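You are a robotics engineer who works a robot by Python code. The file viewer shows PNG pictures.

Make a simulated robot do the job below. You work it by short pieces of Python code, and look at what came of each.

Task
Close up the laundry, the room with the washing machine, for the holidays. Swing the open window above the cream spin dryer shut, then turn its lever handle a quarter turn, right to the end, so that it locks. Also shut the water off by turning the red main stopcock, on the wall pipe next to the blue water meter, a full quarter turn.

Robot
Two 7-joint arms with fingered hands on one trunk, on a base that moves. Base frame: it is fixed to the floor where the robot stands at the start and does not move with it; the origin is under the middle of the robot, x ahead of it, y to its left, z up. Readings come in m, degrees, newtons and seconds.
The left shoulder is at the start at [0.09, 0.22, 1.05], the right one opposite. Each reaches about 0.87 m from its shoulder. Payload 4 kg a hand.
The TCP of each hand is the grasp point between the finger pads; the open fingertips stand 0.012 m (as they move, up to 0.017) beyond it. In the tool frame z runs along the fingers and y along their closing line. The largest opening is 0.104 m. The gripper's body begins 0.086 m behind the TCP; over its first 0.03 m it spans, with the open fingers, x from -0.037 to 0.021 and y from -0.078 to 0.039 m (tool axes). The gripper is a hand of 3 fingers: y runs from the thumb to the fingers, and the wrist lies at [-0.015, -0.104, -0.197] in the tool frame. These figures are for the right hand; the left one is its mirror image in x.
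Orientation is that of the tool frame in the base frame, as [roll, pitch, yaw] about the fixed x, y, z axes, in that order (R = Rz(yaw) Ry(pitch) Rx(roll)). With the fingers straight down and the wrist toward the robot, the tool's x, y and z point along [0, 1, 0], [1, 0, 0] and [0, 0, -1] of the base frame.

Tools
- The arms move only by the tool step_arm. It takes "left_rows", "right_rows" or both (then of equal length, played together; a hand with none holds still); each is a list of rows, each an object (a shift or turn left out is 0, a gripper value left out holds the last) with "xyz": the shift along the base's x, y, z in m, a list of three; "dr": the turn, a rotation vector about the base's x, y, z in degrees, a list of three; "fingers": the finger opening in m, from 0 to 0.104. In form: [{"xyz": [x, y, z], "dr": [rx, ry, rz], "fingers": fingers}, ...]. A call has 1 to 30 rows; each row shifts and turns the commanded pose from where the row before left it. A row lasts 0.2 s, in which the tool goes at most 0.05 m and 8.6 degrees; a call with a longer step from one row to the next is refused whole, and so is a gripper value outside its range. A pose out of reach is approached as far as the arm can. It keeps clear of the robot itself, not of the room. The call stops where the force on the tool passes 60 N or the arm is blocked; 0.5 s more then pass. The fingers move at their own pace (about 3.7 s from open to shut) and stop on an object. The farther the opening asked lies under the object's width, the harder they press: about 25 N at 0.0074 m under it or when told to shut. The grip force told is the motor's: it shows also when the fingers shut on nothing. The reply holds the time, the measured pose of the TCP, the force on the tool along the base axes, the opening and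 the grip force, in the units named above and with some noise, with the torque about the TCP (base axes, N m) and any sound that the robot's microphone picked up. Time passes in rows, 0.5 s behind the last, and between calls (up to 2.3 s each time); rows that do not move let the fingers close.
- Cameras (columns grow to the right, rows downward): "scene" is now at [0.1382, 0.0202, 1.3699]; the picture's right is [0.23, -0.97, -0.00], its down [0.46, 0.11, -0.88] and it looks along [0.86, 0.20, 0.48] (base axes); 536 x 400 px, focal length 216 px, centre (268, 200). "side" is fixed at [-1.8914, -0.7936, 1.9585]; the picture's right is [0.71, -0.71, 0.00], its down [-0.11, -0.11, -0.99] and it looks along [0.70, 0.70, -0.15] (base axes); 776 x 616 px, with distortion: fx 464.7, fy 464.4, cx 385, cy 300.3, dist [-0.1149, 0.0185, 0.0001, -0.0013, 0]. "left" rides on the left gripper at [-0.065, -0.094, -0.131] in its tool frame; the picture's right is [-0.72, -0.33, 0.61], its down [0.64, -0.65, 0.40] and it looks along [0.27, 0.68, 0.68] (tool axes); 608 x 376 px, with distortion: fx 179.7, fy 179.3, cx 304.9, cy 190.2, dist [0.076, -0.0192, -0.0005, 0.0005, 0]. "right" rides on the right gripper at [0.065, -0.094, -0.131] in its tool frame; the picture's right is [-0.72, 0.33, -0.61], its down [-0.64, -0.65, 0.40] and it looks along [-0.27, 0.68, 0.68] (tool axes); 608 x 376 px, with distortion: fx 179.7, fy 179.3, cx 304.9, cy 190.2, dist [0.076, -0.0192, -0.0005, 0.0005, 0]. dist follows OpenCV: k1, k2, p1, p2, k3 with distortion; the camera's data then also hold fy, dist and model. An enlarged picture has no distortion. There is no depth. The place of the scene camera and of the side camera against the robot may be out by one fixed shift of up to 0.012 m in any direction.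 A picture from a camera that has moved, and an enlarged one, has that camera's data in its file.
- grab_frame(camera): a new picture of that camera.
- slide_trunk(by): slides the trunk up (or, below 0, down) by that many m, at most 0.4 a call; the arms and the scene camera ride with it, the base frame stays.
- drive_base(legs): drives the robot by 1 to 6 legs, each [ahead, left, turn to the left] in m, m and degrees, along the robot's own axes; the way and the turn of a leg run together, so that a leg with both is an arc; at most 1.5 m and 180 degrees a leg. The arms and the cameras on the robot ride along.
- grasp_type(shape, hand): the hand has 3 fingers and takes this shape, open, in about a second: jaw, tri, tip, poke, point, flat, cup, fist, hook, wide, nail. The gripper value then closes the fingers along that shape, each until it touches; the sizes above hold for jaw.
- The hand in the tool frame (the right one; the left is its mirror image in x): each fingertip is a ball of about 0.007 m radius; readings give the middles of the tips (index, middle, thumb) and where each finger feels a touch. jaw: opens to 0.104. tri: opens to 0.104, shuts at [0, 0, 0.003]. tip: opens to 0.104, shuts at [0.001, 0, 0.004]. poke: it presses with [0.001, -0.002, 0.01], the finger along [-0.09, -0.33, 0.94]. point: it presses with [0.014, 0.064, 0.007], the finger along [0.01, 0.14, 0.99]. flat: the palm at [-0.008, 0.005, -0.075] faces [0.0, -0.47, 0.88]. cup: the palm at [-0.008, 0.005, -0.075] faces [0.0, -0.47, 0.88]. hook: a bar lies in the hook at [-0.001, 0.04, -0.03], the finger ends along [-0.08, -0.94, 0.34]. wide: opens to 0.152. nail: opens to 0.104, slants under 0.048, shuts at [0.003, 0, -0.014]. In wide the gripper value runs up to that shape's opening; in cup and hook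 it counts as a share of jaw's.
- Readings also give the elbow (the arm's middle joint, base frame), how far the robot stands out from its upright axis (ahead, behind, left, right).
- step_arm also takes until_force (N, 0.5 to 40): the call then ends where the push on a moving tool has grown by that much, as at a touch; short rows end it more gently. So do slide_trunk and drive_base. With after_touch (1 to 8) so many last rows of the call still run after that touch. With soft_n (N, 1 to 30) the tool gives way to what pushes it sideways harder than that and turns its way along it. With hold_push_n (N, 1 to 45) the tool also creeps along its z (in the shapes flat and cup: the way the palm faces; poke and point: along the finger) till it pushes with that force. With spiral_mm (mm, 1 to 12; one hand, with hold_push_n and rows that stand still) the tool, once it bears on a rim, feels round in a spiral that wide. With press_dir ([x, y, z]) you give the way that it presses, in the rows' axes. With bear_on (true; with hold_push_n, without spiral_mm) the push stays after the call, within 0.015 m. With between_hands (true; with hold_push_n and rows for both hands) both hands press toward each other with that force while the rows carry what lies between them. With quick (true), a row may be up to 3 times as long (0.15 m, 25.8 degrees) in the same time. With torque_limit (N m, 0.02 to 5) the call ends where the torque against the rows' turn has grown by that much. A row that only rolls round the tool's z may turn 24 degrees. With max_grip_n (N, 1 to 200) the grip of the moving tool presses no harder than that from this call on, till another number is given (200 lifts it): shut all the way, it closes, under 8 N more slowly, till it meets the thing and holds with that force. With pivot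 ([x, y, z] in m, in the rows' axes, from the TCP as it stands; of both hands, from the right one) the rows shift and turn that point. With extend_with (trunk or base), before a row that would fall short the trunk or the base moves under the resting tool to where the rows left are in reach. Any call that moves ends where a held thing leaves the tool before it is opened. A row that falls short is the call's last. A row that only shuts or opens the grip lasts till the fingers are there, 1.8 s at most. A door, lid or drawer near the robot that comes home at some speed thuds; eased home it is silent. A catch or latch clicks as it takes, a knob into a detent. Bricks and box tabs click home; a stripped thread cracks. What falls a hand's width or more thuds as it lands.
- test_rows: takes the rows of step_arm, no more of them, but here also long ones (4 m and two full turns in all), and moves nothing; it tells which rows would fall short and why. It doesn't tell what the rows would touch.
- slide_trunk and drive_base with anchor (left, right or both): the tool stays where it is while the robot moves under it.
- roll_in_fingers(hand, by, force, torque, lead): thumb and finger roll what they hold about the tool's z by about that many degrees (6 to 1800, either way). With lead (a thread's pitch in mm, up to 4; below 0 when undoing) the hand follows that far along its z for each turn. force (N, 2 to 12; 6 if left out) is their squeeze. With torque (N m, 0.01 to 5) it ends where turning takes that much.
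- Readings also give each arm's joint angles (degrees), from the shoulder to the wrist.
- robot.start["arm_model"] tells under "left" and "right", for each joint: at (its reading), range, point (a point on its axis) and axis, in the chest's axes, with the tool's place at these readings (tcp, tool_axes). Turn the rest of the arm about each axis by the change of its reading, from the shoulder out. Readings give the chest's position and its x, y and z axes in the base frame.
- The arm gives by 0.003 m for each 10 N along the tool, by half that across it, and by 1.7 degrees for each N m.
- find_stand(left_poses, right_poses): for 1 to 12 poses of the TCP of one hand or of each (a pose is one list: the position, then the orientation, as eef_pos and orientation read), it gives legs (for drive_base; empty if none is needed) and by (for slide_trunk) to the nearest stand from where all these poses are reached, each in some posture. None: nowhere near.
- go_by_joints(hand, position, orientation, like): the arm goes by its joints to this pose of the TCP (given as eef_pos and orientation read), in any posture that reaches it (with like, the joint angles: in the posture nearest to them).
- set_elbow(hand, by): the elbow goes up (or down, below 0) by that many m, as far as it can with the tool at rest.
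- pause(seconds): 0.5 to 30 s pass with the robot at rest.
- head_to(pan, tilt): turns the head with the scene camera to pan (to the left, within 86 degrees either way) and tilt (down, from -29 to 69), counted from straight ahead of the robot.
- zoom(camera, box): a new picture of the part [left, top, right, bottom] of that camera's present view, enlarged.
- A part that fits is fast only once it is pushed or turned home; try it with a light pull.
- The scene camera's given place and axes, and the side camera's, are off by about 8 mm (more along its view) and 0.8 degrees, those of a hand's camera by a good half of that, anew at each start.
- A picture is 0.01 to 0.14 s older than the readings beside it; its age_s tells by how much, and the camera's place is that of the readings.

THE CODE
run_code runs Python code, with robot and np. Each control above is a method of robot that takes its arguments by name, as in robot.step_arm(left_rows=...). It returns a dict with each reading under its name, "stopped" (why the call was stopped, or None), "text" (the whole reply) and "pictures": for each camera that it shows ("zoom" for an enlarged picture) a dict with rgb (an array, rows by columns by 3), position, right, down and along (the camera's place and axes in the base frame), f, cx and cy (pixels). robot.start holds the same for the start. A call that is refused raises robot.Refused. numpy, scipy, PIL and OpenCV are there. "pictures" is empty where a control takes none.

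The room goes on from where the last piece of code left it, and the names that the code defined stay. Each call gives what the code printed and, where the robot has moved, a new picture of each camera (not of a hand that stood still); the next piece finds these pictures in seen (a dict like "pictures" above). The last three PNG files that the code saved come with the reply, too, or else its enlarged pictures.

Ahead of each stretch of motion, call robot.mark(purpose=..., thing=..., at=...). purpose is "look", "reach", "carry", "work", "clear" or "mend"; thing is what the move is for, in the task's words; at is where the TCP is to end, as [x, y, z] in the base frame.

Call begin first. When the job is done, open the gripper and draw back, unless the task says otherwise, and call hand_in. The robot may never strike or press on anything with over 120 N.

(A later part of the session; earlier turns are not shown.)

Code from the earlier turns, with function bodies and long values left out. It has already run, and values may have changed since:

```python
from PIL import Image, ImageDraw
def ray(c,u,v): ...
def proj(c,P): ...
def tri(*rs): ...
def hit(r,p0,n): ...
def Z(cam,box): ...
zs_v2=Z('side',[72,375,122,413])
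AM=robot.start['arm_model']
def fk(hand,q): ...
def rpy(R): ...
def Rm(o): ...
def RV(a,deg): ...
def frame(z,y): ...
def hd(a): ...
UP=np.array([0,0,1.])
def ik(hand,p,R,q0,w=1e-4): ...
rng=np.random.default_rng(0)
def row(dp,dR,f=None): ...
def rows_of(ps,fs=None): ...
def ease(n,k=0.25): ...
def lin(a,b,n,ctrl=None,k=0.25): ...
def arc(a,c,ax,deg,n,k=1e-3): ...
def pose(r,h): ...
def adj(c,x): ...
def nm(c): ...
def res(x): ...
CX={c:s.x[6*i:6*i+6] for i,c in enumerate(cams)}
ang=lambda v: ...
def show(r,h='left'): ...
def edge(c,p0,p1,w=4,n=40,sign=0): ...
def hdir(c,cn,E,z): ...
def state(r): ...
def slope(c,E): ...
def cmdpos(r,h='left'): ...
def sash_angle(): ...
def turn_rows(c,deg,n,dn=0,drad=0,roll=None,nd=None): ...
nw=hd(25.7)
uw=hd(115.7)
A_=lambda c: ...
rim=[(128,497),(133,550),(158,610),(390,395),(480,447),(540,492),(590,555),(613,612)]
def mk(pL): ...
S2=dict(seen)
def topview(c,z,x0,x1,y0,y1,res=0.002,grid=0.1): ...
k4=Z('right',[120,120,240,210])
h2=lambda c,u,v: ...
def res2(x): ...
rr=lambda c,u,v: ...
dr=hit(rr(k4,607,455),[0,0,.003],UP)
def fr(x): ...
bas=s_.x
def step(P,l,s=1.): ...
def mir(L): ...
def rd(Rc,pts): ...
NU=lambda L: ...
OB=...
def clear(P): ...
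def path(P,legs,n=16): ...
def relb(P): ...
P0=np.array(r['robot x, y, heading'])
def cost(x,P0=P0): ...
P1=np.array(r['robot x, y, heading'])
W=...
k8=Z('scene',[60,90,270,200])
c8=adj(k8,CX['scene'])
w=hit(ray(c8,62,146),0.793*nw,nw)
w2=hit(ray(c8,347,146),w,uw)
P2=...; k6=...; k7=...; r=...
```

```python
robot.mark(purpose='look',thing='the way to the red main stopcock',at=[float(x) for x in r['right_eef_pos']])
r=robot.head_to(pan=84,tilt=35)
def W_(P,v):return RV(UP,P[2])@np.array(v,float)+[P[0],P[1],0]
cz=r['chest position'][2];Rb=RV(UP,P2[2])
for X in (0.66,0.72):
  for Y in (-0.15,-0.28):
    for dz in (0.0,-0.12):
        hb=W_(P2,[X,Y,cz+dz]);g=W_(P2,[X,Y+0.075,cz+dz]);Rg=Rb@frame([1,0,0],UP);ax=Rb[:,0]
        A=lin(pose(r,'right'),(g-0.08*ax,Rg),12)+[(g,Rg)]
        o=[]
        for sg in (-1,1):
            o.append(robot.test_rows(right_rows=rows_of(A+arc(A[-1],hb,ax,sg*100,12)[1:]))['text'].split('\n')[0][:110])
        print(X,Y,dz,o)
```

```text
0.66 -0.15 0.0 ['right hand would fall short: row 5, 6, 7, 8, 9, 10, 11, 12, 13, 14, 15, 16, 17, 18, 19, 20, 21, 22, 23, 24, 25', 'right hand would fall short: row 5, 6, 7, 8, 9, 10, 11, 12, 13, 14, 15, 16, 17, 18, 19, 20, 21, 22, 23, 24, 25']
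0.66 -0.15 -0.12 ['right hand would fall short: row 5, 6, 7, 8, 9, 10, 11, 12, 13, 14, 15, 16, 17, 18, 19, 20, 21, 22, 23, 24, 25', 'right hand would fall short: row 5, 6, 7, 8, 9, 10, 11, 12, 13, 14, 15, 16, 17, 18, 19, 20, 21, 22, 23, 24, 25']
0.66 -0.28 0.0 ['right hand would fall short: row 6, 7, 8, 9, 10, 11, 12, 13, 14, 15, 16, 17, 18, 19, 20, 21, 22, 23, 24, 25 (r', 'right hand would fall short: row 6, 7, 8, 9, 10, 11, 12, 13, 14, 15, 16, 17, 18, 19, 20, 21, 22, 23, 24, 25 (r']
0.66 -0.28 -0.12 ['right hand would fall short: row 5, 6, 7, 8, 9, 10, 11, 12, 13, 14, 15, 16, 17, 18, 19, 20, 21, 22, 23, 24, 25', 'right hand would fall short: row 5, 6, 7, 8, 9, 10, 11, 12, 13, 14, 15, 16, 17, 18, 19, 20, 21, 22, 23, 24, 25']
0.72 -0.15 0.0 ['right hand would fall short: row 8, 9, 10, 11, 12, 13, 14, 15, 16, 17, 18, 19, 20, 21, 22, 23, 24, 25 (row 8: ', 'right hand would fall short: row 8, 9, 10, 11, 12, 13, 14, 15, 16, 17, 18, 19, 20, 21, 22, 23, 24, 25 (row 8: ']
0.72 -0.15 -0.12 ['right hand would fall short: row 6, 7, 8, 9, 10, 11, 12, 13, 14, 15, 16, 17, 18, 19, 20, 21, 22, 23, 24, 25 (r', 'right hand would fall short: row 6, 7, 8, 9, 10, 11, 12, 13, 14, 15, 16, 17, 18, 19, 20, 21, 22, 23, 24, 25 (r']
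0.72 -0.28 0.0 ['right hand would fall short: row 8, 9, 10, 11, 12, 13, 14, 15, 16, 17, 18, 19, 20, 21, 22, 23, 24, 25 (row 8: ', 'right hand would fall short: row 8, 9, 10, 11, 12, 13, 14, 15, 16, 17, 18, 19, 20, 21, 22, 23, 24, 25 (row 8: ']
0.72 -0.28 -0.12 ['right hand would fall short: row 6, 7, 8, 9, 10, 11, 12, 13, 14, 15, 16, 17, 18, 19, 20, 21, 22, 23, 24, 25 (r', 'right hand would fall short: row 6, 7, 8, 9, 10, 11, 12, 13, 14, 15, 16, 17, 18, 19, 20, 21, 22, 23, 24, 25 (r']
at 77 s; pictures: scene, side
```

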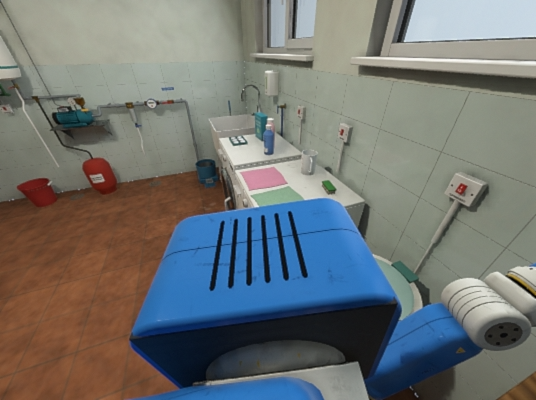

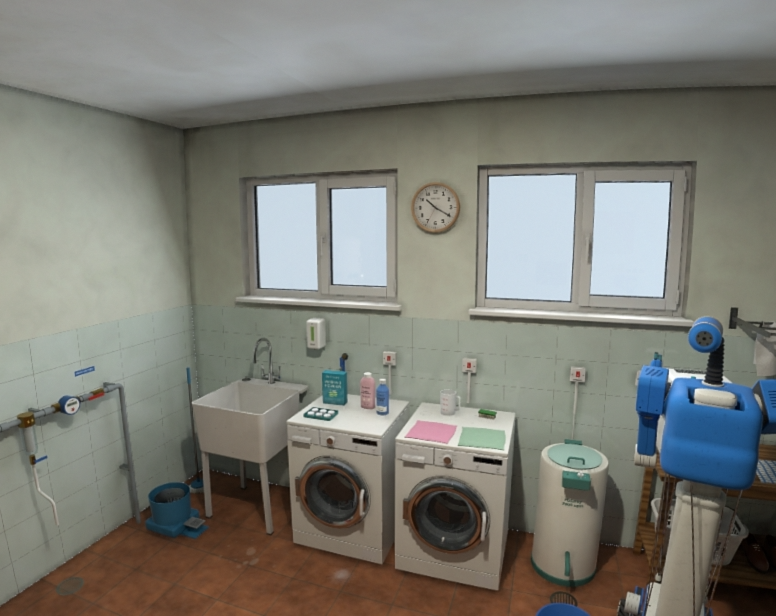

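```python
S3=dict(seen)
for X in (0.66,0.72,0.78):
  for Y in (0.2,0.08,-0.05):
    for dz in (0.0,-0.15):
        hb=W_(P2,[X,Y,cz+dz]);g=W_(P2,[X,Y+0.075,cz+dz]);Rg=Rb@frame([1,0,0],UP);ax=Rb[:,0]
        A=lin(pose(r,'left'),(g-0.08*ax,Rg),6)+[(g,Rg)]
        o=[]
        for sg in (-1,1):
            o.append(robot.test_rows(left_rows=rows_of(A+arc(A[-1],hb,ax,sg*100,14)[1:]))['text'].split('\n')[0][:80])
        print(X,Y,dz,o)
def track(hand,q,ps):
    lo,hi=np.array(AM[hand]['range']).T;Qs=[q]
    for p,R in ps:
        q,e=ik(hand,p,R,q,w=2e-3)
        if e>0.002:return None
        Qs.append(q)
    return np.array(Qs)
for hand,Y in (('right',-0.25),('left',0.1)):
    lo,hi=np.array(AM[hand]['range']).T
    hb=np.array([0.70,Y,-0.1]);a=(hb+[0,.075,0],frame([1,0,0],UP))
    for k in range(10):
        q,e=ik(hand,*a,rng.uniform(lo,hi)*0.7)
        if e>0.002:continue
        o=[]
        for sg in (-1,1):
            T=track(hand,q,arc(a,hb,[1,0,0],sg*100,10)[1:]);o.append(None if T is None else (np.minimum(T-lo,hi-T).min().round(0),np.abs(np.diff(T,axis=0)).max().round(0)))
        print(hand,q.round(0),fk(hand,q)[2][3].round(2),o)
v1=Z('scene',[135,80,195,125])
rcam=robot.grab_frame(camera='right')['pictures']['right']
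topview(rcam,0,-1.8,0.8,-2.0,0.6,res=0.004,grid=0.5).save('t1.png')
topview(S3['scene'],0,-2.4,0.8,-1.0,2.8,res=0.005,grid=0.5).save('t2.png')
Image.fromarray(v1['rgb']).save('v1.png')
```

```text
0.66 0.2 0.0 ['left hand would fall short: row 11, 12, 13, 14, 15, 16, 17, 18, 19, 20, 21 (row ', 'every row is in reach']
0.66 0.2 -0.15 ['every row is in reach', 'every row is in reach']
0.66 0.08 0.0 ['left hand would fall short: row 5, 6, 7, 8, 9, 10, 11, 12, 13, 14, 15, 16, 17, 1', "left hand would fall short: row 5, 6, 7 (row 5: the arm would meet the robot's b"]
0.66 0.08 -0.15 ['every row is in reach', 'every row is in reach']
0.66 -0.05 0.0 ['left hand would fall short: row 2, 3, 4, 5, 6, 7, 8, 9, 10, 11, 12, 13, 14, 15, ', 'left hand would fall short: row 2, 3, 4, 5, 6, 7, 8, 9, 10, 11, 12 (row 2: the a']
0.66 -0.05 -0.15 ['left hand would fall short: row 19, 20, 21 (row 19: the arm would meet the robot', 'every row is in reach']
0.72 0.2 0.0 ["left hand would fall short: row 12 (row 12: the arm would meet the robot's body;", 'every row is in reach']
0.72 0.2 -0.15 ['every row is in reach', 'every row is in reach']
0.72 0.08 0.0 ["left hand would fall short: row 5, 6, 7, 9 (row 5: the arm would meet the robot'", "left hand would fall short: row 5, 6, 7 (row 5: the arm would meet the robot's b"]
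0.72 0.08 -0.15 ["left hand would fall short: row 21 (row 21: the arm would meet the robot's body;", 'every row is in reach']
0.72 -0.05 0.0 ['left hand would fall short: row 2, 3, 4, 5, 6, 7, 8, 9, 10, 11, 12, 13, 14, 15, ', 'left hand would fall short: row 2, 3, 4, 5, 6, 7, 8, 9, 10, 11 (row 2: the arm w']
0.72 -0.05 -0.15 ['left hand would fall short: row 18, 19, 20, 21 (row 18: joint 7 at its end (1 is', 'every row is in reach']
0.78 0.2 0.0 ['every row is in reach', 'every row is in reach']
0.78 0.2 -0.15 ['every row is in reach', 'every row is in reach']
0.78 0.08 0.0 ['every row is in reach', 'every row is in reach']
0.78 0.08 -0.15 ['left hand would fall short: row 18, 19, 20, 21 (row 18: joint 7 at its end (1 is', 'every row is in reach']
0.78 -0.05 0.0 ['left hand would fall short: row 2, 3, 4, 5, 6, 7, 8, 9, 10, 11, 12, 13, 14, 15, ', 'left hand would fall short: row 2, 3, 4, 5, 6, 7, 8, 9, 10, 11 (row 2: the arm w']
0.78 -0.05 -0.15 ['left hand would fall short: row 14, 15, 16, 17, 18, 19, 20, 21 (row 14: joint 7 ', 'every row is in reach']
right [18. -3.  3. 95.  4. 15. -8.] [ 0.19 -0.2  -0.29] [(np.float64(20.0), np.float64(8.0)), (np.float64(0.0), np.float64(39.0))]
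right [ 18.  -9.   9.  95. -23.  16.  14.] [ 0.19 -0.17 -0.29] [(np.float64(14.0), np.float64(8.0)), (np.float64(0.0), np.float64(40.0))]
right [ 52.  52. -73.  96. -68. -75. 125.] [ 0.31 -0.42 -0.1 ] [(np.float64(40.0), np.float64(7.0)), (np.float64(14.0), np.float64(5.0))]
right [ 18.   4.  -4.  95.  32.  18. -31.] [ 0.2  -0.24 -0.29] [(np.float64(27.0), np.float64(7.0)), (np.float64(0.0), np.float64(23.0))]
right [ 36.  43. -48.  96. -81. -58. 120.] [ 0.27 -0.41 -0.18] [(np.float64(46.0), np.float64(6.0)), (np.float64(31.0), np.float64(5.0))]
right [ 21.  21. -20.  95.  72.  32. -57.] [ 0.22 -0.32 -0.27] [(np.float64(44.0), np.float64(6.0)), (np.float64(9.0), np.float64(6.0))]
right [ 23. -23.  25.  95. -64.  27.  43.] [ 0.2  -0.1  -0.27] [(np.float64(0.0), np.float64(5.0)), (np.float64(0.0), np.float64(40.0))]
right [ 20.  17. -15.  95.  65.  27. -53.] [ 0.21 -0.3  -0.28] [(np.float64(40.0), np.float64(6.0)), (np.float64(2.0), np.float64(7.0))]
left [ 40.  47. -56.  96. 103.  64. -58.] [ 0.28  0.42 -0.15] [(np.float64(26.0), np.float64(6.0)), (np.float64(6.0), np.float64(12.0))]
left [18. -4.  4. 95. -1. 15. -4.] [ 0.19  0.2  -0.29] [(np.float64(0.0), np.float64(17.0)), (np.float64(19.0), np.float64(10.0))]
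left [ 64.  54. -90.  96. -60. -85. 130.] [ 0.33  0.42 -0.05] [(np.float64(0.0), np.float64(11.0)), (np.float64(25.0), np.float64(10.0))]
left [ 23.  26. -25.  95.  79.  37. -59.] [ 0.23  0.34 -0.25] [(np.float64(7.0), np.float64(5.0)), (np.float64(0.0), np.float64(16.0))]
left [ 20. -15.  15.  95. -44.  20.  31.] [ 0.19  0.14 -0.28] [(np.float64(0.0), np.float64(24.0)), (np.float64(8.0), np.float64(13.0))]
left [ 35.  43. -48.  96. -81. -58. 120.] [ 0.27  0.41 -0.18] [(np.float64(5.0), np.float64(6.0)), (np.float64(34.0), np.float64(12.0))]
left [ 24.  29. -28.  95. -98. -40. 120.] [ 0.23  0.35 -0.25] [(np.float64(9.0), np.float64(5.0)), (np.float64(34.0), np.float64(14.0))]
left [ 61.  54. -86.  96. -62. -83. 129.] [ 0.33  0.42 -0.06] [(np.float64(0.0), np.float64(10.0)), (np.float64(28.0), np.float64(10.0))]
left [  23.   27.  -25.   95. -100.  -38.  121.] [ 0.23  0.35 -0.25] [(np.float64(7.0), np.float64(5.0)), (np.float64(34.0), np.float64(16.0))]
left [ 18.   9.  -8.  95.  49.  21. -43.] [ 0.2   0.27 -0.29] [(np.float64(0.0), np.float64(9.0)), (np.float64(32.0), np.float64(6.0))]
at 77 s; pictures: scene, side, t1.png, t2.png, v1.png
```

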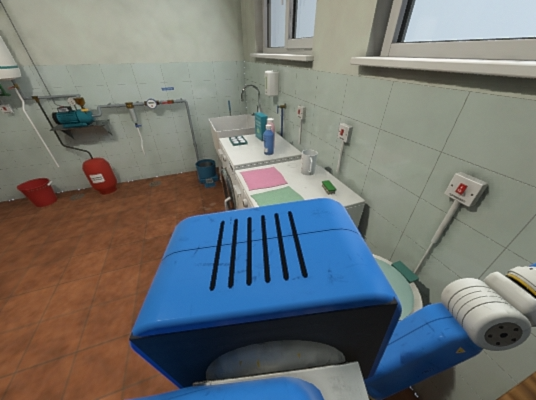

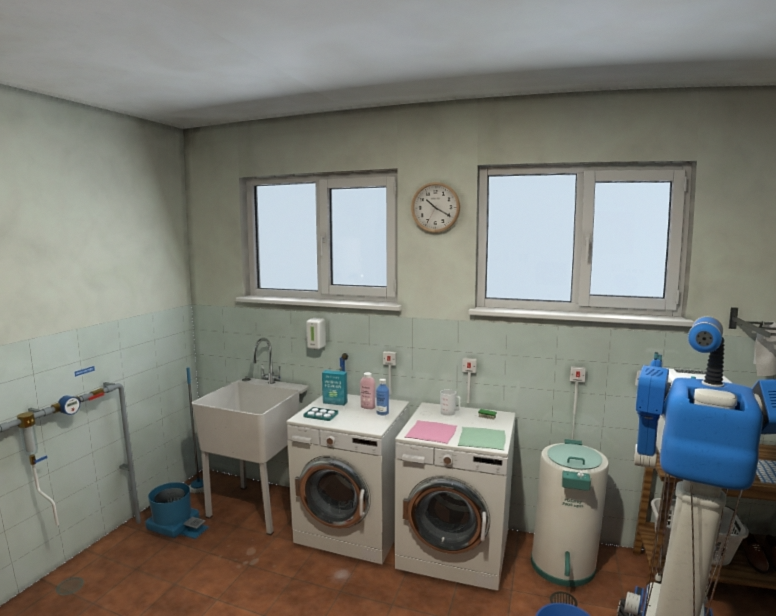

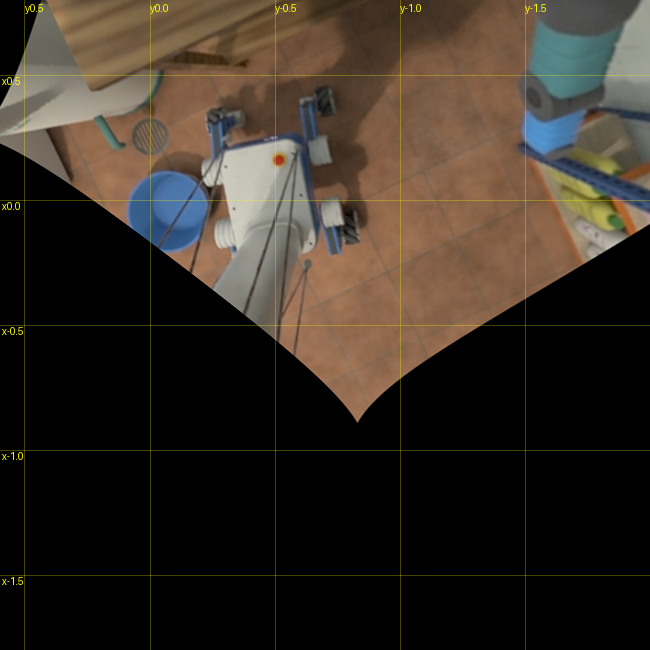

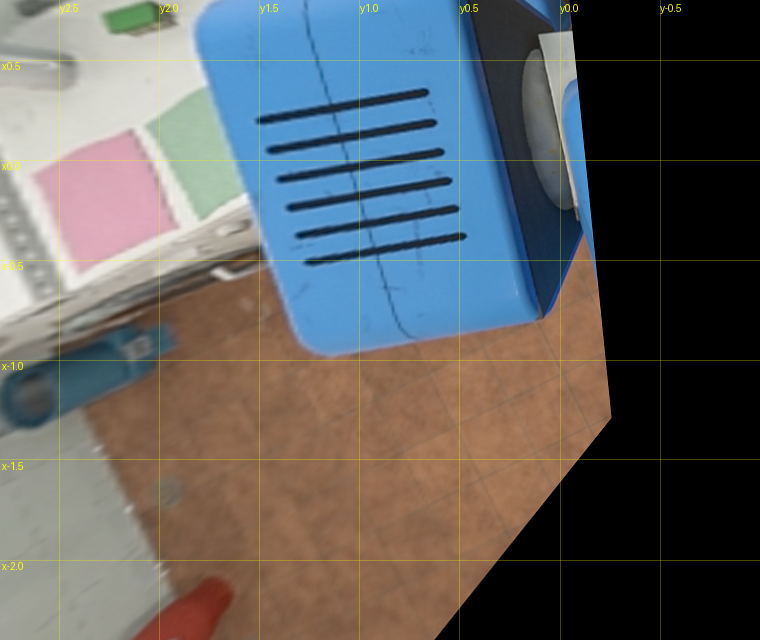

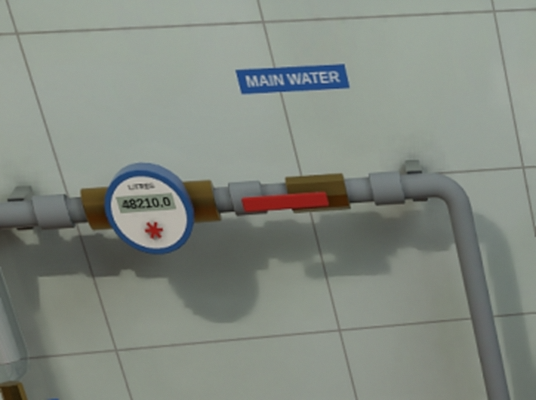

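```python
for nm_,a,b in [('end',(268,381),(243,205)),('end2',(500,297),(328,199))]:
    w,e=tri(ray(A_(zs_v2),*a),ray(adj(v1,CX['scene']),*b));print(nm_,w,w@nw,w@uw,e)
def leg_to(P,G):
    t=np.radians(G[2]-P[2]);h=np.radians(P[2]);d=np.array([[np.cos(h),np.sin(h)],[-np.sin(h),np.cos(h)]])@(np.array(G[:2])-P[:2])
    M=np.eye(2) if abs(t)<1e-6 else np.array([[np.sin(t),-(1-np.cos(t))],[1-np.cos(t),np.sin(t)]])/t
    return [float(x) for x in np.r_[np.linalg.solve(M,d),G[2]-P[2]]]
G=lambda n,u,h:np.r_[n*nw[:2]+u*uw[:2],h]
OB['shelf']=(np.array([[-.1,.45,-.59,-.2]]),NU([(-.5-a,-1.40) for a in np.arange(0,.9,.05)]),0.0)
for wp in ([G(-.60,-.50,25),G(-.68,0.0,115.7),G(-.62,0.6,115.7)],[G(-.62,-.52,35),G(-.68,0.05,115.7),G(-.62,0.6,115.7)],[G(-.58,-.50,20),G(-.66,0.1,115.7),G(-.60,0.6,115.7)]):
    legs=[leg_to(a,b) for a,b in zip([P2]+wp[:-1],wp)];ps=path(P2,legs,50);C=np.array([clear(p) for p in ps])
    print(np.round(legs,3).tolist(),dict(zip(OB,C.min(0).round(3).tolist())),C[:,0].argmin(),(ps[:,:2]@nw[:2]).min())
im=topview(S2['right'],0,-1.8,0.8,-2.0,0.8,res=0.004,grid=0.5);d=ImageDraw.Draw(im)
for p in ps[::8]:
    q=[W_(p,[a,b,0]) for a,b in [(.31,.24),(.31,-.24),(-.3,-.24),(-.3,.24),(.31,.24)]];d.line([((0.8-w[1])/.004,(0.8-w[0])/.004) for w in q],fill='lime')
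im.save('t1.png')
```

```text
end [-1.3785  2.199   0.9971] -0.28847701591172487 2.579271429586991 [0.0018, 0.0018]
end2 [-1.2822  2.2469  0.9966] -0.18098686372094483 2.5806262330340854 [0.0012, 0.0012]
[[-0.465, -0.012, 13.6], [0.328, 0.458, 90.7], [0.6, -0.06, 0.0]] {'basin': -0.061, 'spout': 0.287, 'spinner': 0.223, 'washer': 0.443, 'table': 0.139, 'rack': 0.074, 'shelf': 0.307} 76 -0.68
[[-0.486, 0.007, 23.6], [0.43, 0.451, 80.7], [0.55, -0.06, 0.0]] {'basin': -0.053, 'spout': 0.286, 'spinner': 0.222, 'washer': 0.439, 'table': 0.14, 'rack': 0.072, 'shelf': 0.283} 74 -0.6800000000000002
[[-0.444, -0.029, 8.6], [0.387, 0.562, 95.7], [0.5, -0.06, 0.0]] {'basin': -0.118, 'spout': 0.287, 'spinner': 0.223, 'washer': 0.373, 'table': 0.138, 'rack': 0.074, 'shelf': 0.298} 75 -0.6600000000000001
at 77 s; pictures: t1.png
```

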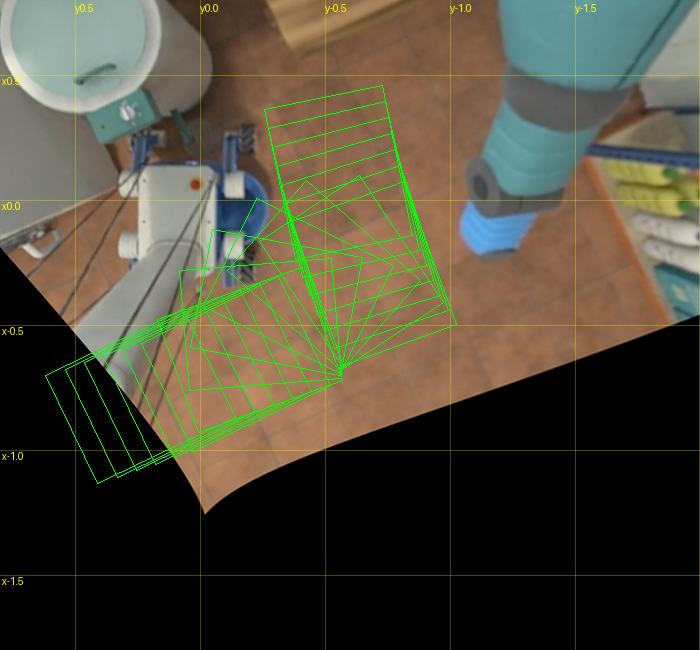

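```python
for wp in ([G(-.45,-.53,15),G(-.72,-0.40,108),G(-.58,0.8,108)],[G(-.5,-.54,20),G(-.68,-0.45,110),G(-.56,0.8,110)],[G(-.68,-0.58,110),G(-.56,0.8,110)],[G(-.40,-.56,25),G(-.66,-0.50,110),G(-.55,0.8,110)]):
    legs=[leg_to(a,b) for a,b in zip([P2]+wp[:-1],wp)];ps=path(P2,legs,50);C=np.array([clear(p) for p in ps])
    print(np.round(legs,3).tolist(),dict(zip(OB,C.min(0).round(3).tolist())),C[:,0].argmin(),(ps[:,:2]@nw[:2]).min())
```

```text
[[-0.308, -0.05, 3.6], [-0.16, 0.295, 93.0], [1.208, 0.022, 0.0]] {'basin': 0.0, 'spout': 0.287, 'spinner': 0.222, 'washer': 0.516, 'table': 0.134, 'rack': 0.072, 'shelf': 0.274} 57 -0.72
[[-0.358, -0.055, 8.6], [-0.091, 0.204, 90.0], [1.256, 0.005, 0.0]] {'basin': 0.051, 'spout': 0.287, 'spinner': 0.223, 'washer': 0.502, 'table': 0.136, 'rack': 0.073, 'shelf': 0.266} 55 -0.68
[[-0.524, 0.323, 98.6], [1.385, 0.018, 0.0]] {'basin': -0.134, 'spout': 0.239, 'spinner': 0.215, 'washer': 0.44, 'table': 0.151, 'rack': 0.026, 'shelf': 0.332} 15 -0.68
[[-0.259, -0.046, 13.6], [-0.169, 0.239, 85.0], [1.304, 0.02, 0.0]] {'basin': 0.001, 'spout': 0.286, 'spinner': 0.221, 'washer': 0.49, 'table': 0.134, 'rack': 0.07, 'shelf': 0.251} 56 -0.6599999999999999
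at 77 s; pictures: none, as the robot has not moved
```

```python
wp=[G(-.58,-.54,20),G(-.69,-0.45,110),G(-.56,0.9,110)]
legs=[leg_to(a,b) for a,b in zip([P2]+wp[:-1],wp)];ps=path(P2,legs,50);C=np.array([clear(p) for p in ps]);print(np.round(legs,3),C.min(0))
if C.min()>0.055:
    robot.mark(purpose='reach',thing='red main stopcock',at=[-1.33,2.13,0.997])
    r=robot.drive_base(legs=legs);print(r['stopped'],r['robot x, y, heading'],wp[-1],r['time']);print(r['text'].split('\n')[-2:])
    P3=np.array(r['robot x, y, heading'])
    r=robot.head_to(pan=-15,tilt=33)
    v2=Z('scene',[230,140,330,210])
    k7=Z('side',[520,570,620,616]);im=Image.fromarray(k7['rgb']);d=ImageDraw.Draw(im)
    for u,v in rim:d.ellipse([u-3,v-3,u+3,v+3],fill='yellow')
    im.save('k7.png');Image.fromarray(v2['rgb']).save('v2.png')
```

```text
[[-0.437 -0.069  8.6  ]
 [-0.031  0.155 90.   ]
 [ 1.356  0.005  0.   ]] [0.0663 0.2876 0.2237 0.5118 0.1371 0.0741 0.2578]
None [-0.8365, 0.5766, 106.4] [ -0.8949   0.5681 110.    ] 90.0
['chest axes: [[-0.2799, 0.96, -0.0031], [-0.96, -0.2799, 0.0013], [0.0004, 0.0033, 1.0]]', 'head pan, tilt: [84.1, 35.0]']
at 92 s; pictures: scene, right, left, side, k7.png, v2.png
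```

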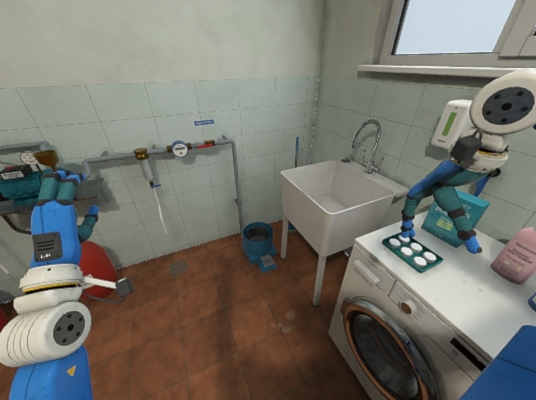

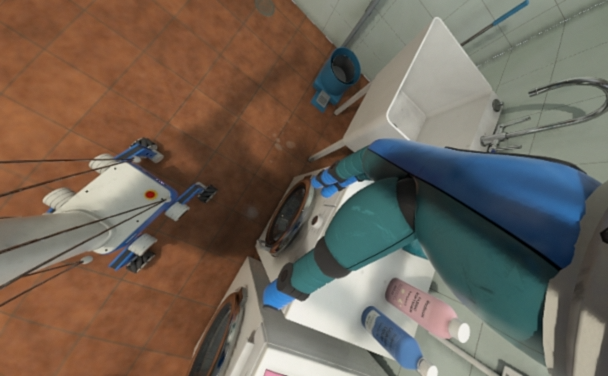

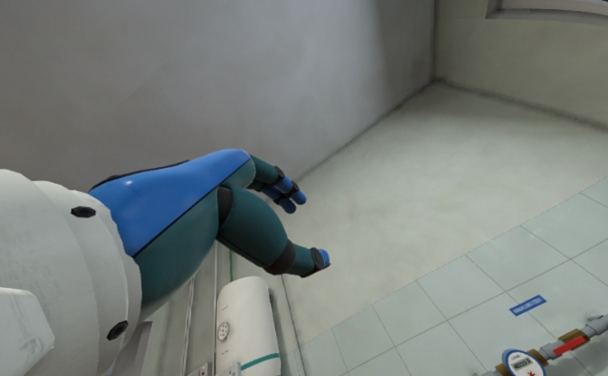

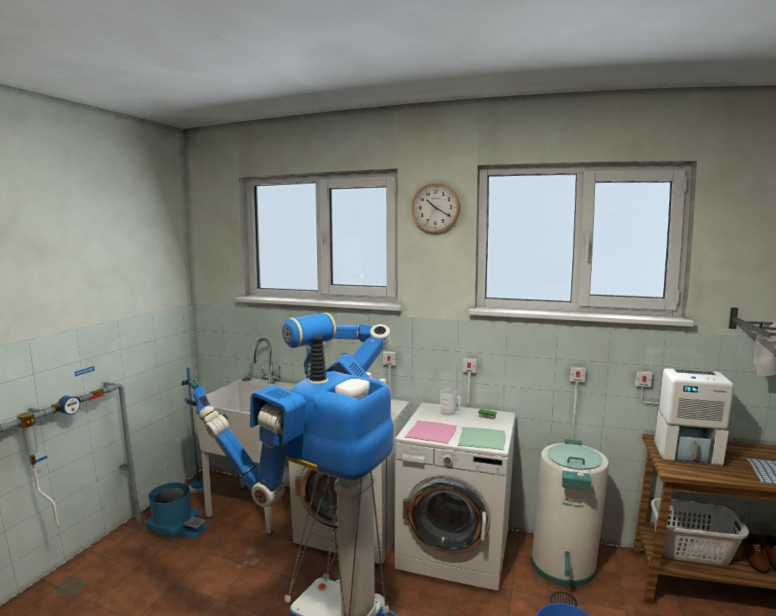

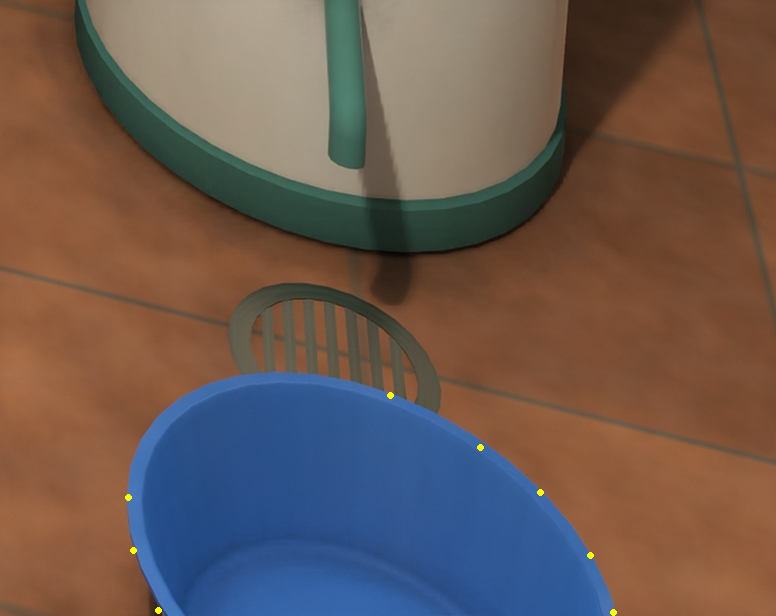

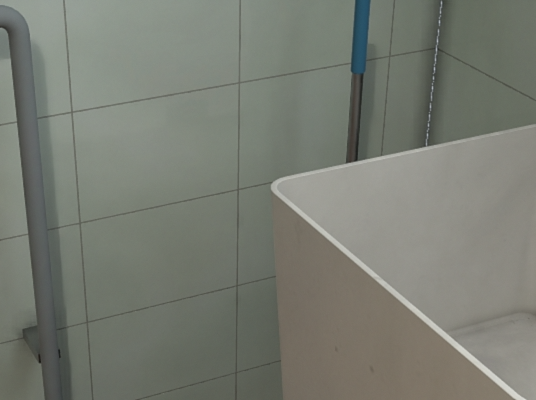

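```python
S4=dict(seen)
v2=Z('scene',[168,115,242,170])
c4=adj(S4['scene'],CX['scene'])
for nm_,uv in {'bucket':(243,250),'pedal':(262,273),'sinkleg':(316,306)}.items():
    w=hit(ray(c4,*uv),[0,0,0],UP);print(nm_,w@nw,w@uw)
print(proj(adj(v2,CX['scene']),[-1.3785,2.199,0.9971]),proj(adj(v2,CX['scene']),[-1.2822,2.2469,0.9966]))
goal=G(-0.45,1.85,115.7);l=leg_to(P3,goal);print(l)
r=robot.drive_base(legs=[l]);print(r['stopped'],r['robot x, y, heading'],goal)
P4=np.array(r['robot x, y, heading'])
cs=robot.grab_frame(camera='scene')['pictures']['scene']
def Zat(cam,w,hw):
    c=robot.grab_frame(camera=cam)['pictures'][cam];u,v=proj(adj(c,CX[cam]),w);H_,W2=c['rgb'].shape[:2];hh=hw*H_/W2
    u=np.clip(u,hw,W2-hw);v=np.clip(v,hh,H_-hh)
    return Z(cam,[int(u-hw),int(v-hh),int(u+hw),int(v+hh)])
VC=np.array([-1.33,2.223,0.997])
v3=Zat('scene',VC,36)
vl=Zat('left',VC,45)
```

```text
bucket -0.06337172374985371 2.453009645704113
pedal -0.004010066447804491 2.1349597346231666
sinkleg 0.24000476506348073 1.7001935017266034
[214.7606 236.7477] [324.4282 221.1962]
[0.9699160802877849, 0.02494990508978297, 9.299999999999997]
None [-1.2072, 1.5106, 114.6] [ -1.2078   1.4718 115.7   ]
at 98 s; pictures: scene, right, left, side, 207_zoom.png, 211_zoom.png, 213_zoom.png
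```

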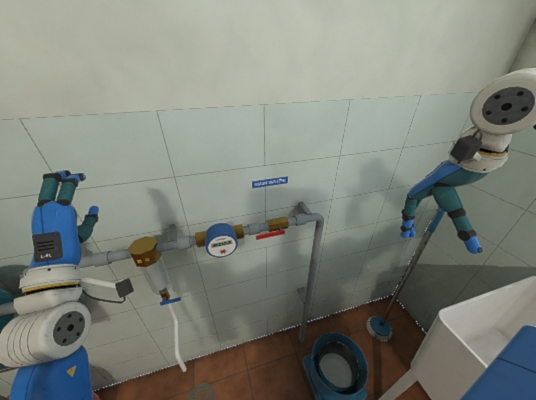

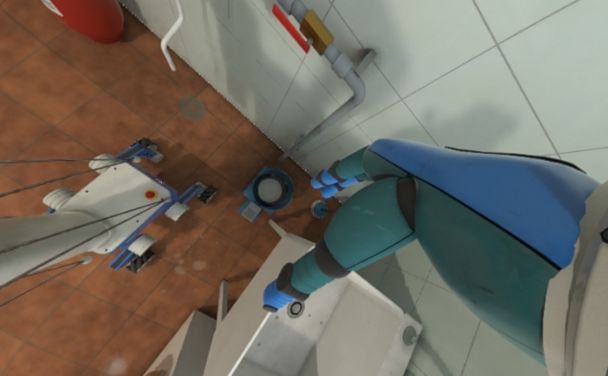

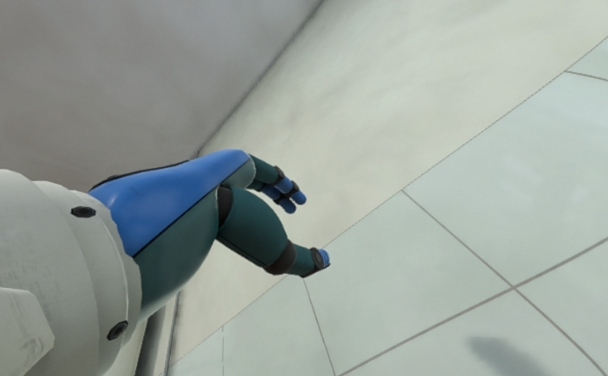

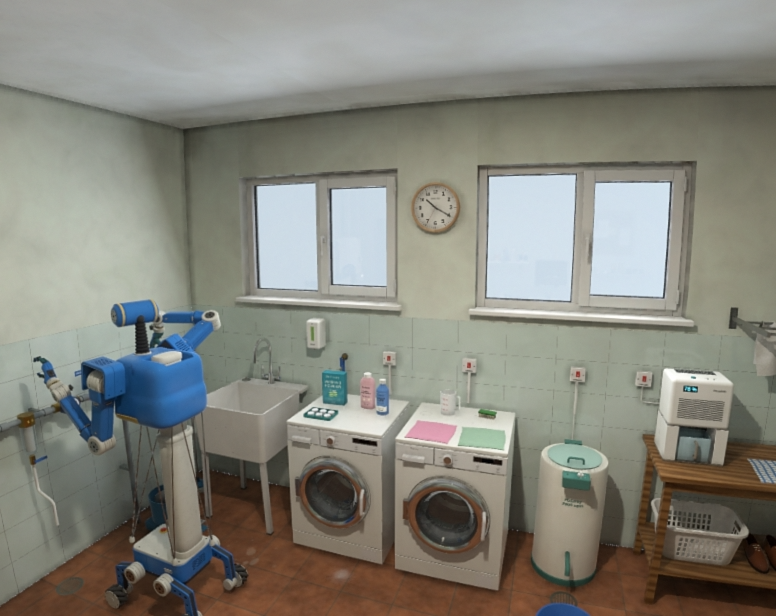

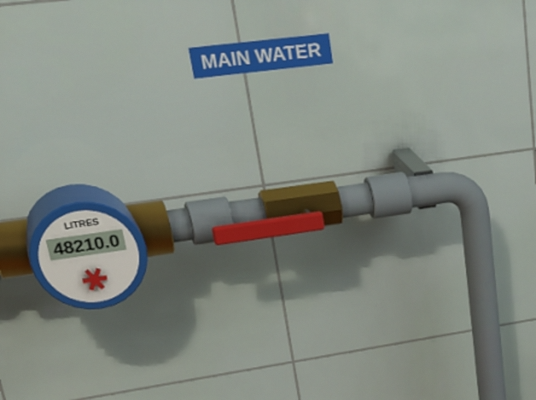

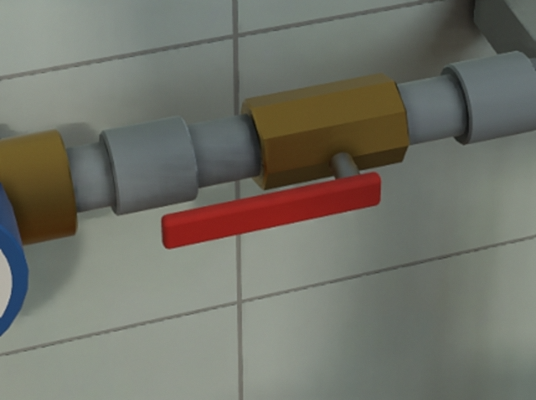

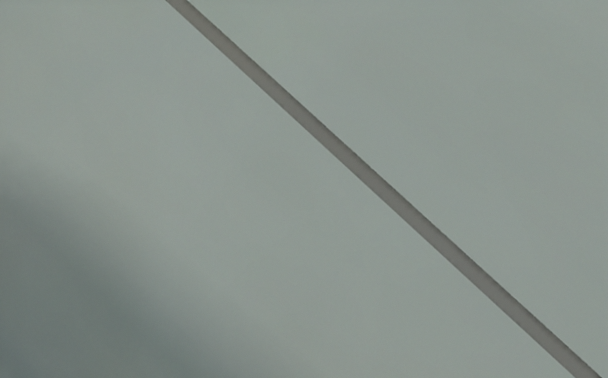

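```python
v4=Z('right',[255,0,355,66])
v5=Z('scene',[250,213,295,247])
```

```text
at 98 s; pictures: 215_zoom.png, 216_zoom.png
```

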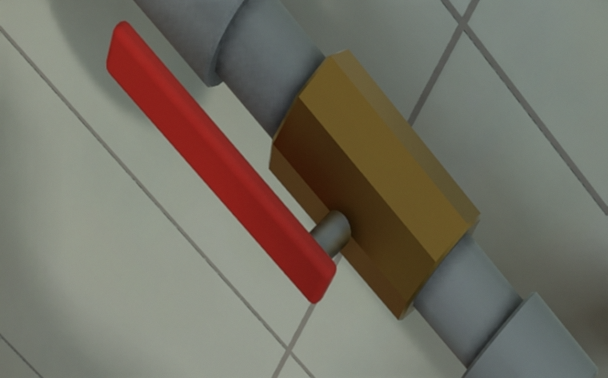

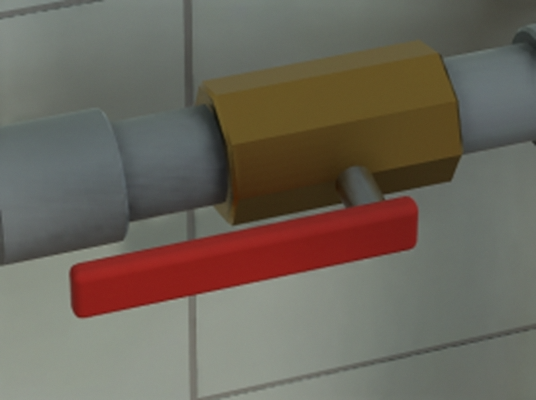

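```python
cv4,cv5=adj(v4,CX['right']),adj(v5,CX['scene'])
V={}
for k,a,b in [('fbl',(79,317),(108,66)),('fbr',(416,247),(314,303)),('btl',(72,266),(124,21)),('btr',(413,197),(336,264)),('stem',(354,181),(335,226)),('body_bl',(234,224),(269,168)),('body_br',(455,181),(399,320))]:
    w,e=tri(ray(cv5,*a),ray(cv4,*b));V[k]=w;print(k,round(w@nw,4),round(w@uw,4),round(w[2],4),e)
for k,a,b,c_,d_ in [('fbl',(79,317),(108,66),(272,400),(217,245)),('fbr',(416,247),(314,303),(502,316),(324,230))]:
    w,e=tri(ray(cv5,*a),ray(cv4,*b),ray(A_(zs_v2),*c_),ray(adj(v2,CX['scene']),*d_));print(k,round(w@nw,4),round(w@uw,4),round(w[2],4),e)
print(r['chest position'],r['right_joint angles'])
```

```text
fbl -0.2901 2.5742 0.9971 [0.006, 0.006]
fbr -0.1851 2.5726 0.9987 [0.0059, 0.0059]
btl -0.2903 2.5787 1.0127 [0.0055, 0.0055]
btr -0.1856 2.5757 1.0163 [0.006, 0.006]
stem -0.1969 2.5957 1.0083 [0.0054, 0.0054]
body_bl -0.2322 2.607 0.9904 [0.0057, 0.0057]
body_br -0.1593 2.6056 0.9915 [0.0059, 0.0059]
fbl -0.2896 2.5776 0.9916 [0.0045, 0.008, 0.001, 0.0027]
fbr -0.1838 2.5782 0.9909 [0.0047, 0.0078, 0.0011, 0.0023]
[-1.2059, 1.5074, 1.2939] [51.2, 121.0, -37.2, 121.8, -62.0, 84.3, -155.5]
at 98 s; pictures: none, as the robot has not moved
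```

```python
NUZ=lambda n,u,z:n*nw+u*uw+z*UP
vh=NUZ(-0.197,2.579,1.003);Rv=frame(uw,UP);gv=vh-0.076*nw
Rb=RV(UP,P4[2]);chn=np.array(r['chest position']);q0=np.array(r['right_joint angles'])
lo,hi=np.array(AM['right']['range']).T
for dz in (0.12,0.2,0.28):
    ch=chn-dz*UP;rel_=lambda a:(Rb.T@(a[0]-ch),Rb.T@a[1])
    for like in ([20,43,-40,110,99,50,-70],[20,43,-40,110,-81,-50,110],[10,25,-20,110,80,35,-65]):
        q,e=ik('right',*rel_((gv-0.08*uw,Rv)),np.array(like,float))
        tr=np.array([fk('right',q0+(q-q0)*s)[0] for s in np.linspace(0,1,30)]);L=np.linalg.norm(np.diff(tr,axis=0),axis=1).sum()
        o=[]
        for sg in (-1,1):
            T=track('right',q,[rel_(a) for a in arc((gv,Rv),vh,uw,sg*105,10)]);o.append(None if T is None else (float(np.minimum(T-lo,hi-T).min().round(0)),T[-1].round(0).tolist()))
        print(dz,q.round(0),round(e,4),'len',round(L,2),'maxx',tr[:,0].max().round(2),o)
print(Rb.T@(gv-chn))
```

```text
0.12 [ 20.  38. -47. 102.  84.  60. -60.] 0.0 len 0.65 maxx 0.62 [(42.0, [41.0, 66.0, -62.0, 92.0, 58.0, 12.0, -87.0]), (30.0, [29.0, 7.0, -10.0, 104.0, 134.0, 73.0, -33.0])]
0.12 [ 20.  38. -47. 102. -96. -60. 120.] 0.0 len 0.48 maxx 0.66 [(42.0, [41.0, 66.0, -62.0, 92.0, -122.0, -12.0, 93.0]), (25.0, [29.0, 7.0, -10.0, 104.0, -46.0, -73.0, 147.0])]
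0.12 [ 11.  25. -31. 101.  69.  44. -55.] 0.0 len 0.64 maxx 0.62 [(43.0, [36.0, 63.0, -54.0, 91.0, 36.0, 8.0, -69.0]), (14.0, [28.0, -9.0, 3.0, 103.0, 126.0, 60.0, -45.0])]
0.2 [ 22.  40. -40. 113.  96.  53. -72.] 0.0 len 0.69 maxx 0.62 [(31.0, [47.0, 73.0, -60.0, 99.0, 66.0, 5.0, -88.0]), (26.0, [37.0, 3.0, -3.0, 106.0, 135.0, 77.0, -46.0])]
0.2 [ 22.  40. -40. 113. -84. -53. 108.] 0.0 len 0.42 maxx 0.64 [(31.0, [47.0, 73.0, -60.0, 99.0, -114.0, -5.0, 92.0]), (26.0, [37.0, 3.0, -3.0, 106.0, -45.0, -77.0, 134.0])]
0.2 [ 11.  22. -23. 112.  81.  32. -71.] 0.0 len 0.69 maxx 0.62 [(32.0, [44.0, 72.0, -56.0, 99.0, 47.0, 3.0, -71.0]), (9.0, [38.0, -14.0, 10.0, 106.0, 126.0, 64.0, -58.0])]
0.28 [ 28.  43. -36. 120. 112.  53. -85.] 0.0 len 0.74 maxx 0.62 [(24.0, [60.0, 80.0, -67.0, 104.0, 75.0, 2.0, -88.0]), (24.0, [48.0, 3.0, 1.0, 106.0, 137.0, 83.0, -54.0])]
0.28 [ 28.  43. -36. 120. -68. -53.  95.] 0.0 len 0.43 maxx 0.63 [(24.0, [60.0, 80.0, -67.0, 104.0, -105.0, -2.0, 93.0]), (24.0, [48.0, 3.0, 1.0, 106.0, -43.0, -83.0, 126.0])]
0.28 [ 20.  28. -23. 120. 108.  37. -94.] 0.0 len 0.75 maxx 0.62 [(24.0, [58.0, 80.0, -65.0, 104.0, 68.0, 2.0, -81.0]), (13.0, [49.0, -10.0, 11.0, 106.0, 129.0, 74.0, -63.0])]
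[ 0.7007 -0.1465 -0.2909]
at 98 s; pictures: none, as the robot has not moved
```

```python
pre=gv-0.08*uw
robot.mark(purpose='reach',thing='red main stopcock',at=[float(x) for x in pre])
r=robot.go_by_joints(hand='right',position=[float(x) for x in pre+0.14*UP],orientation=[float(x) for x in rpy(Rv)],like=[20,39,-45,105,87,58,-63]);print(r['stopped'],r['right_joint angles'],r['time'])
if not r['stopped']:
    r=robot.slide_trunk(by=-0.14);show(r,'right')
    p,R=pose(r,'right')
    w1=Zat('scene',(p+vh)/2-0.01*nw,42);w2=Zat('right',gv-0.03*uw,100)
    for t in r['right_fingertips']:
        w=p+R@np.array(t);print(proj(adj(w1,CX['scene']),w),proj(adj(w2,CX['right']),w))
    for k in V:print(k,proj(adj(w1,CX['scene']),V[k]),proj(adj(w2,CX['right']),V[k]))
```

```text
Traceback (most recent call last):
  File "code58", line 4, in <module>
    r=robot.go_by_joints(hand='right',position=[float(x) for x in pre+0.14*UP],orientation=[float(x) for x in rpy(Rv)],like=[20,39,-45,105,87,58,-63]);print(r['stopped'],r['right_joint angles'],r['time'])
Refused: it found no way there; nothing moved
at 98 s; pictures: scene, side
```

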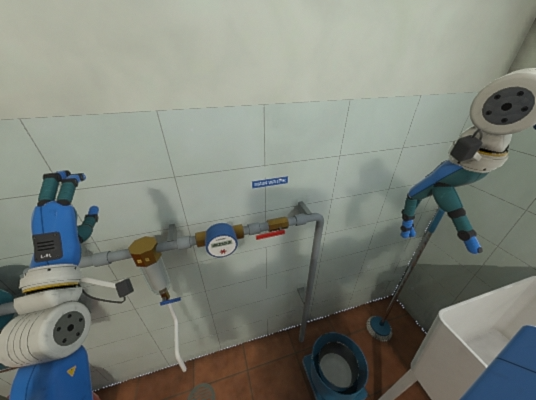

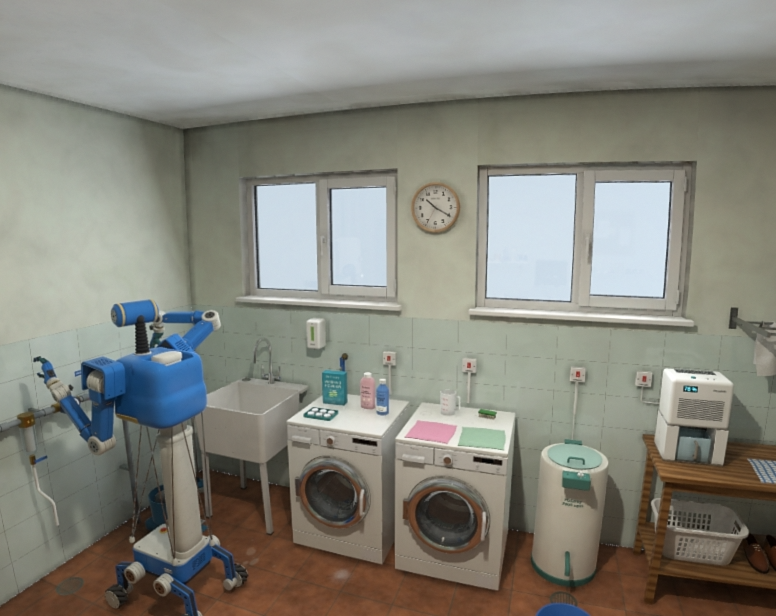

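```python
ch=chn;rel_=lambda a:(Rb.T@(a[0]-ch),Rb.T@a[1]);goalp=(pre+0.14*UP,Rv);pr=pose(r,'right')
for like in ([20,39,-45,105,87,58,-63],[20,39,-45,105,-93,-58,117]):
    q,e=ik('right',*rel_(goalp),np.array(like,float))
    tr=np.array([fk('right',q0+(q-q0)*s)[0] for s in np.linspace(0,1,30)]);d=tr[-1]-tr[0];d/=np.linalg.norm(d)
    print(q.round(0),'sink',min(tr[0,2],tr[-1,2])-tr[:,2].min(),'off',np.linalg.norm(np.cross(tr-tr[0],d),axis=1).max())
q,e=ik('right',*rel_(goalp),np.array([20,39,-45,105,87,58,-63.]))
def jpath(n,mix=1.):
    A=[]
    for s in ease(n,0.15):
        p_,R_,_=fk('right',q0+(q-q0)*s);A.append(((Rb@p_+ch)*mix+(1-mix)*(pr[0]*(1-s)+goalp[0]*s),Rb@R_))
    A[0]=pr;A[-1]=goalp;return A
D=0.14*UP
for nm_,A in {'joint':jpath(14),'mix':jpath(14,.5),'lin':lin(pr,goalp,14)}.items():
    for sg in (-1,1):
        print(nm_,sg,robot.test_rows(right_rows=rows_of(A+arc((gv+D,Rv),vh+D,uw,sg*100,12)))['text'].split('\n')[0][:300])
print([(Rb.T@(a[0]-ch)).round(2).tolist() for a in jpath(10)])
```

```text
[ 21.  38. -45. 105.  87.  58. -63.] sink 0.0 off 0.20106347287689655
[ 21.  38. -45. 105. -93. -58. 117.] sink 0.0 off 0.07517415507719606
joint -1 every row is in reach
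joint 1 every row is in reach
mix -1 every row is in reach
mix 1 every row is in reach
lin -1 right hand would fall short: row 6, 7, 8, 9, 10, 11, 12, 13, 14, 15, 16, 17, 18, 19, 20, 21, 22, 23, 24, 25, 26, 27 (row 6: joint 2, 4 at its end (1 is at the shoulder); short by 0.016 m and 5.0 degrees; another posture of the arm reaches the last pose; with extend_with the robot looks for a place f
lin 1 right hand would fall short: row 6, 7, 8, 9, 10, 11, 12, 13, 14, 15, 16, 17, 18, 19, 20, 21, 22, 23, 24, 25, 26, 27 (row 6: joint 2, 4 at its end (1 is at the shoulder); short by 0.016 m and 5.0 degrees; another posture of the arm reaches the last pose; with extend_with the robot looks for a place f
[[0.35, -0.38, -0.05], [0.35, -0.35, -0.06], [0.34, -0.26, -0.06], [0.34, -0.2, -0.03], [0.36, -0.16, 0.01], [0.41, -0.15, 0.05], [0.46, -0.16, 0.05], [0.53, -0.17, 0.03], [0.58, -0.18, -0.04], [0.61, -0.16, -0.12], [0.62, -0.15, -0.15]]
at 98 s; pictures: scene, side
```

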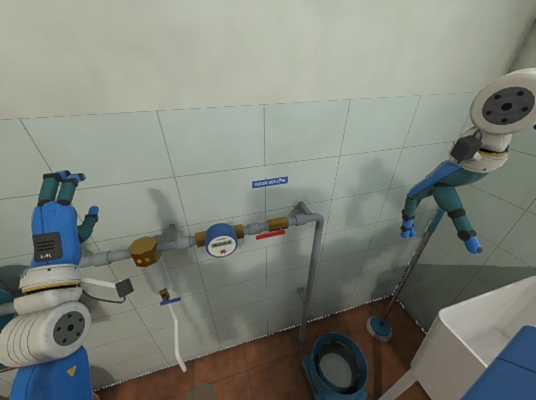

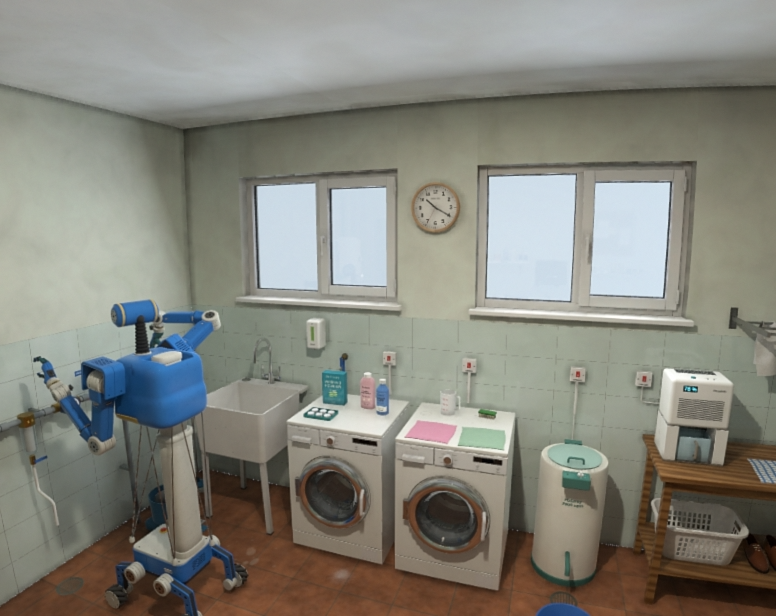

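```python
for n in (24,27,30):
    A=jpath(n,0.4);rows=rows_of(A,np.linspace(0.102,0.05,n))
    mx=max(np.linalg.norm(x['dr']) for x in rows)
    if mx<8.5:break
t=robot.test_rows(right_rows=rows)['text'];print(n,mx,t)
if t.startswith('every') and mx<8.6:
    r=robot.step_arm(right_rows=rows);print(r['stopped'],r['right_joint angles'],r['time'],pose(r,'right')[0]-goalp[0])
    if not r['stopped']:
        r=robot.slide_trunk(by=-0.14);show(r,'right')
        p,R=pose(r,'right')
        w1=Zat('scene',(p+vh)/2-0.01*nw,42);w2=Zat('right',gv-0.03*uw,100)
        for t in r['right_fingertips']:
            w=p+R@np.array(t);print(proj(adj(w1,CX['scene']),w),proj(adj(w2,CX['right']),w))
        for k in V:print(k,proj(adj(w1,CX['scene']),V[k]),proj(adj(w2,CX['right']),V[k]))
```

```text
30 11.515394689837006 every row is in reach
right fingertips at the last pose, as now bent (base frame): [[-1.335, 2.133, 1.201], [-1.321, 2.141, 1.202], [-1.33, 2.135, 1.084]]
at 98 s; pictures: scene, side
```

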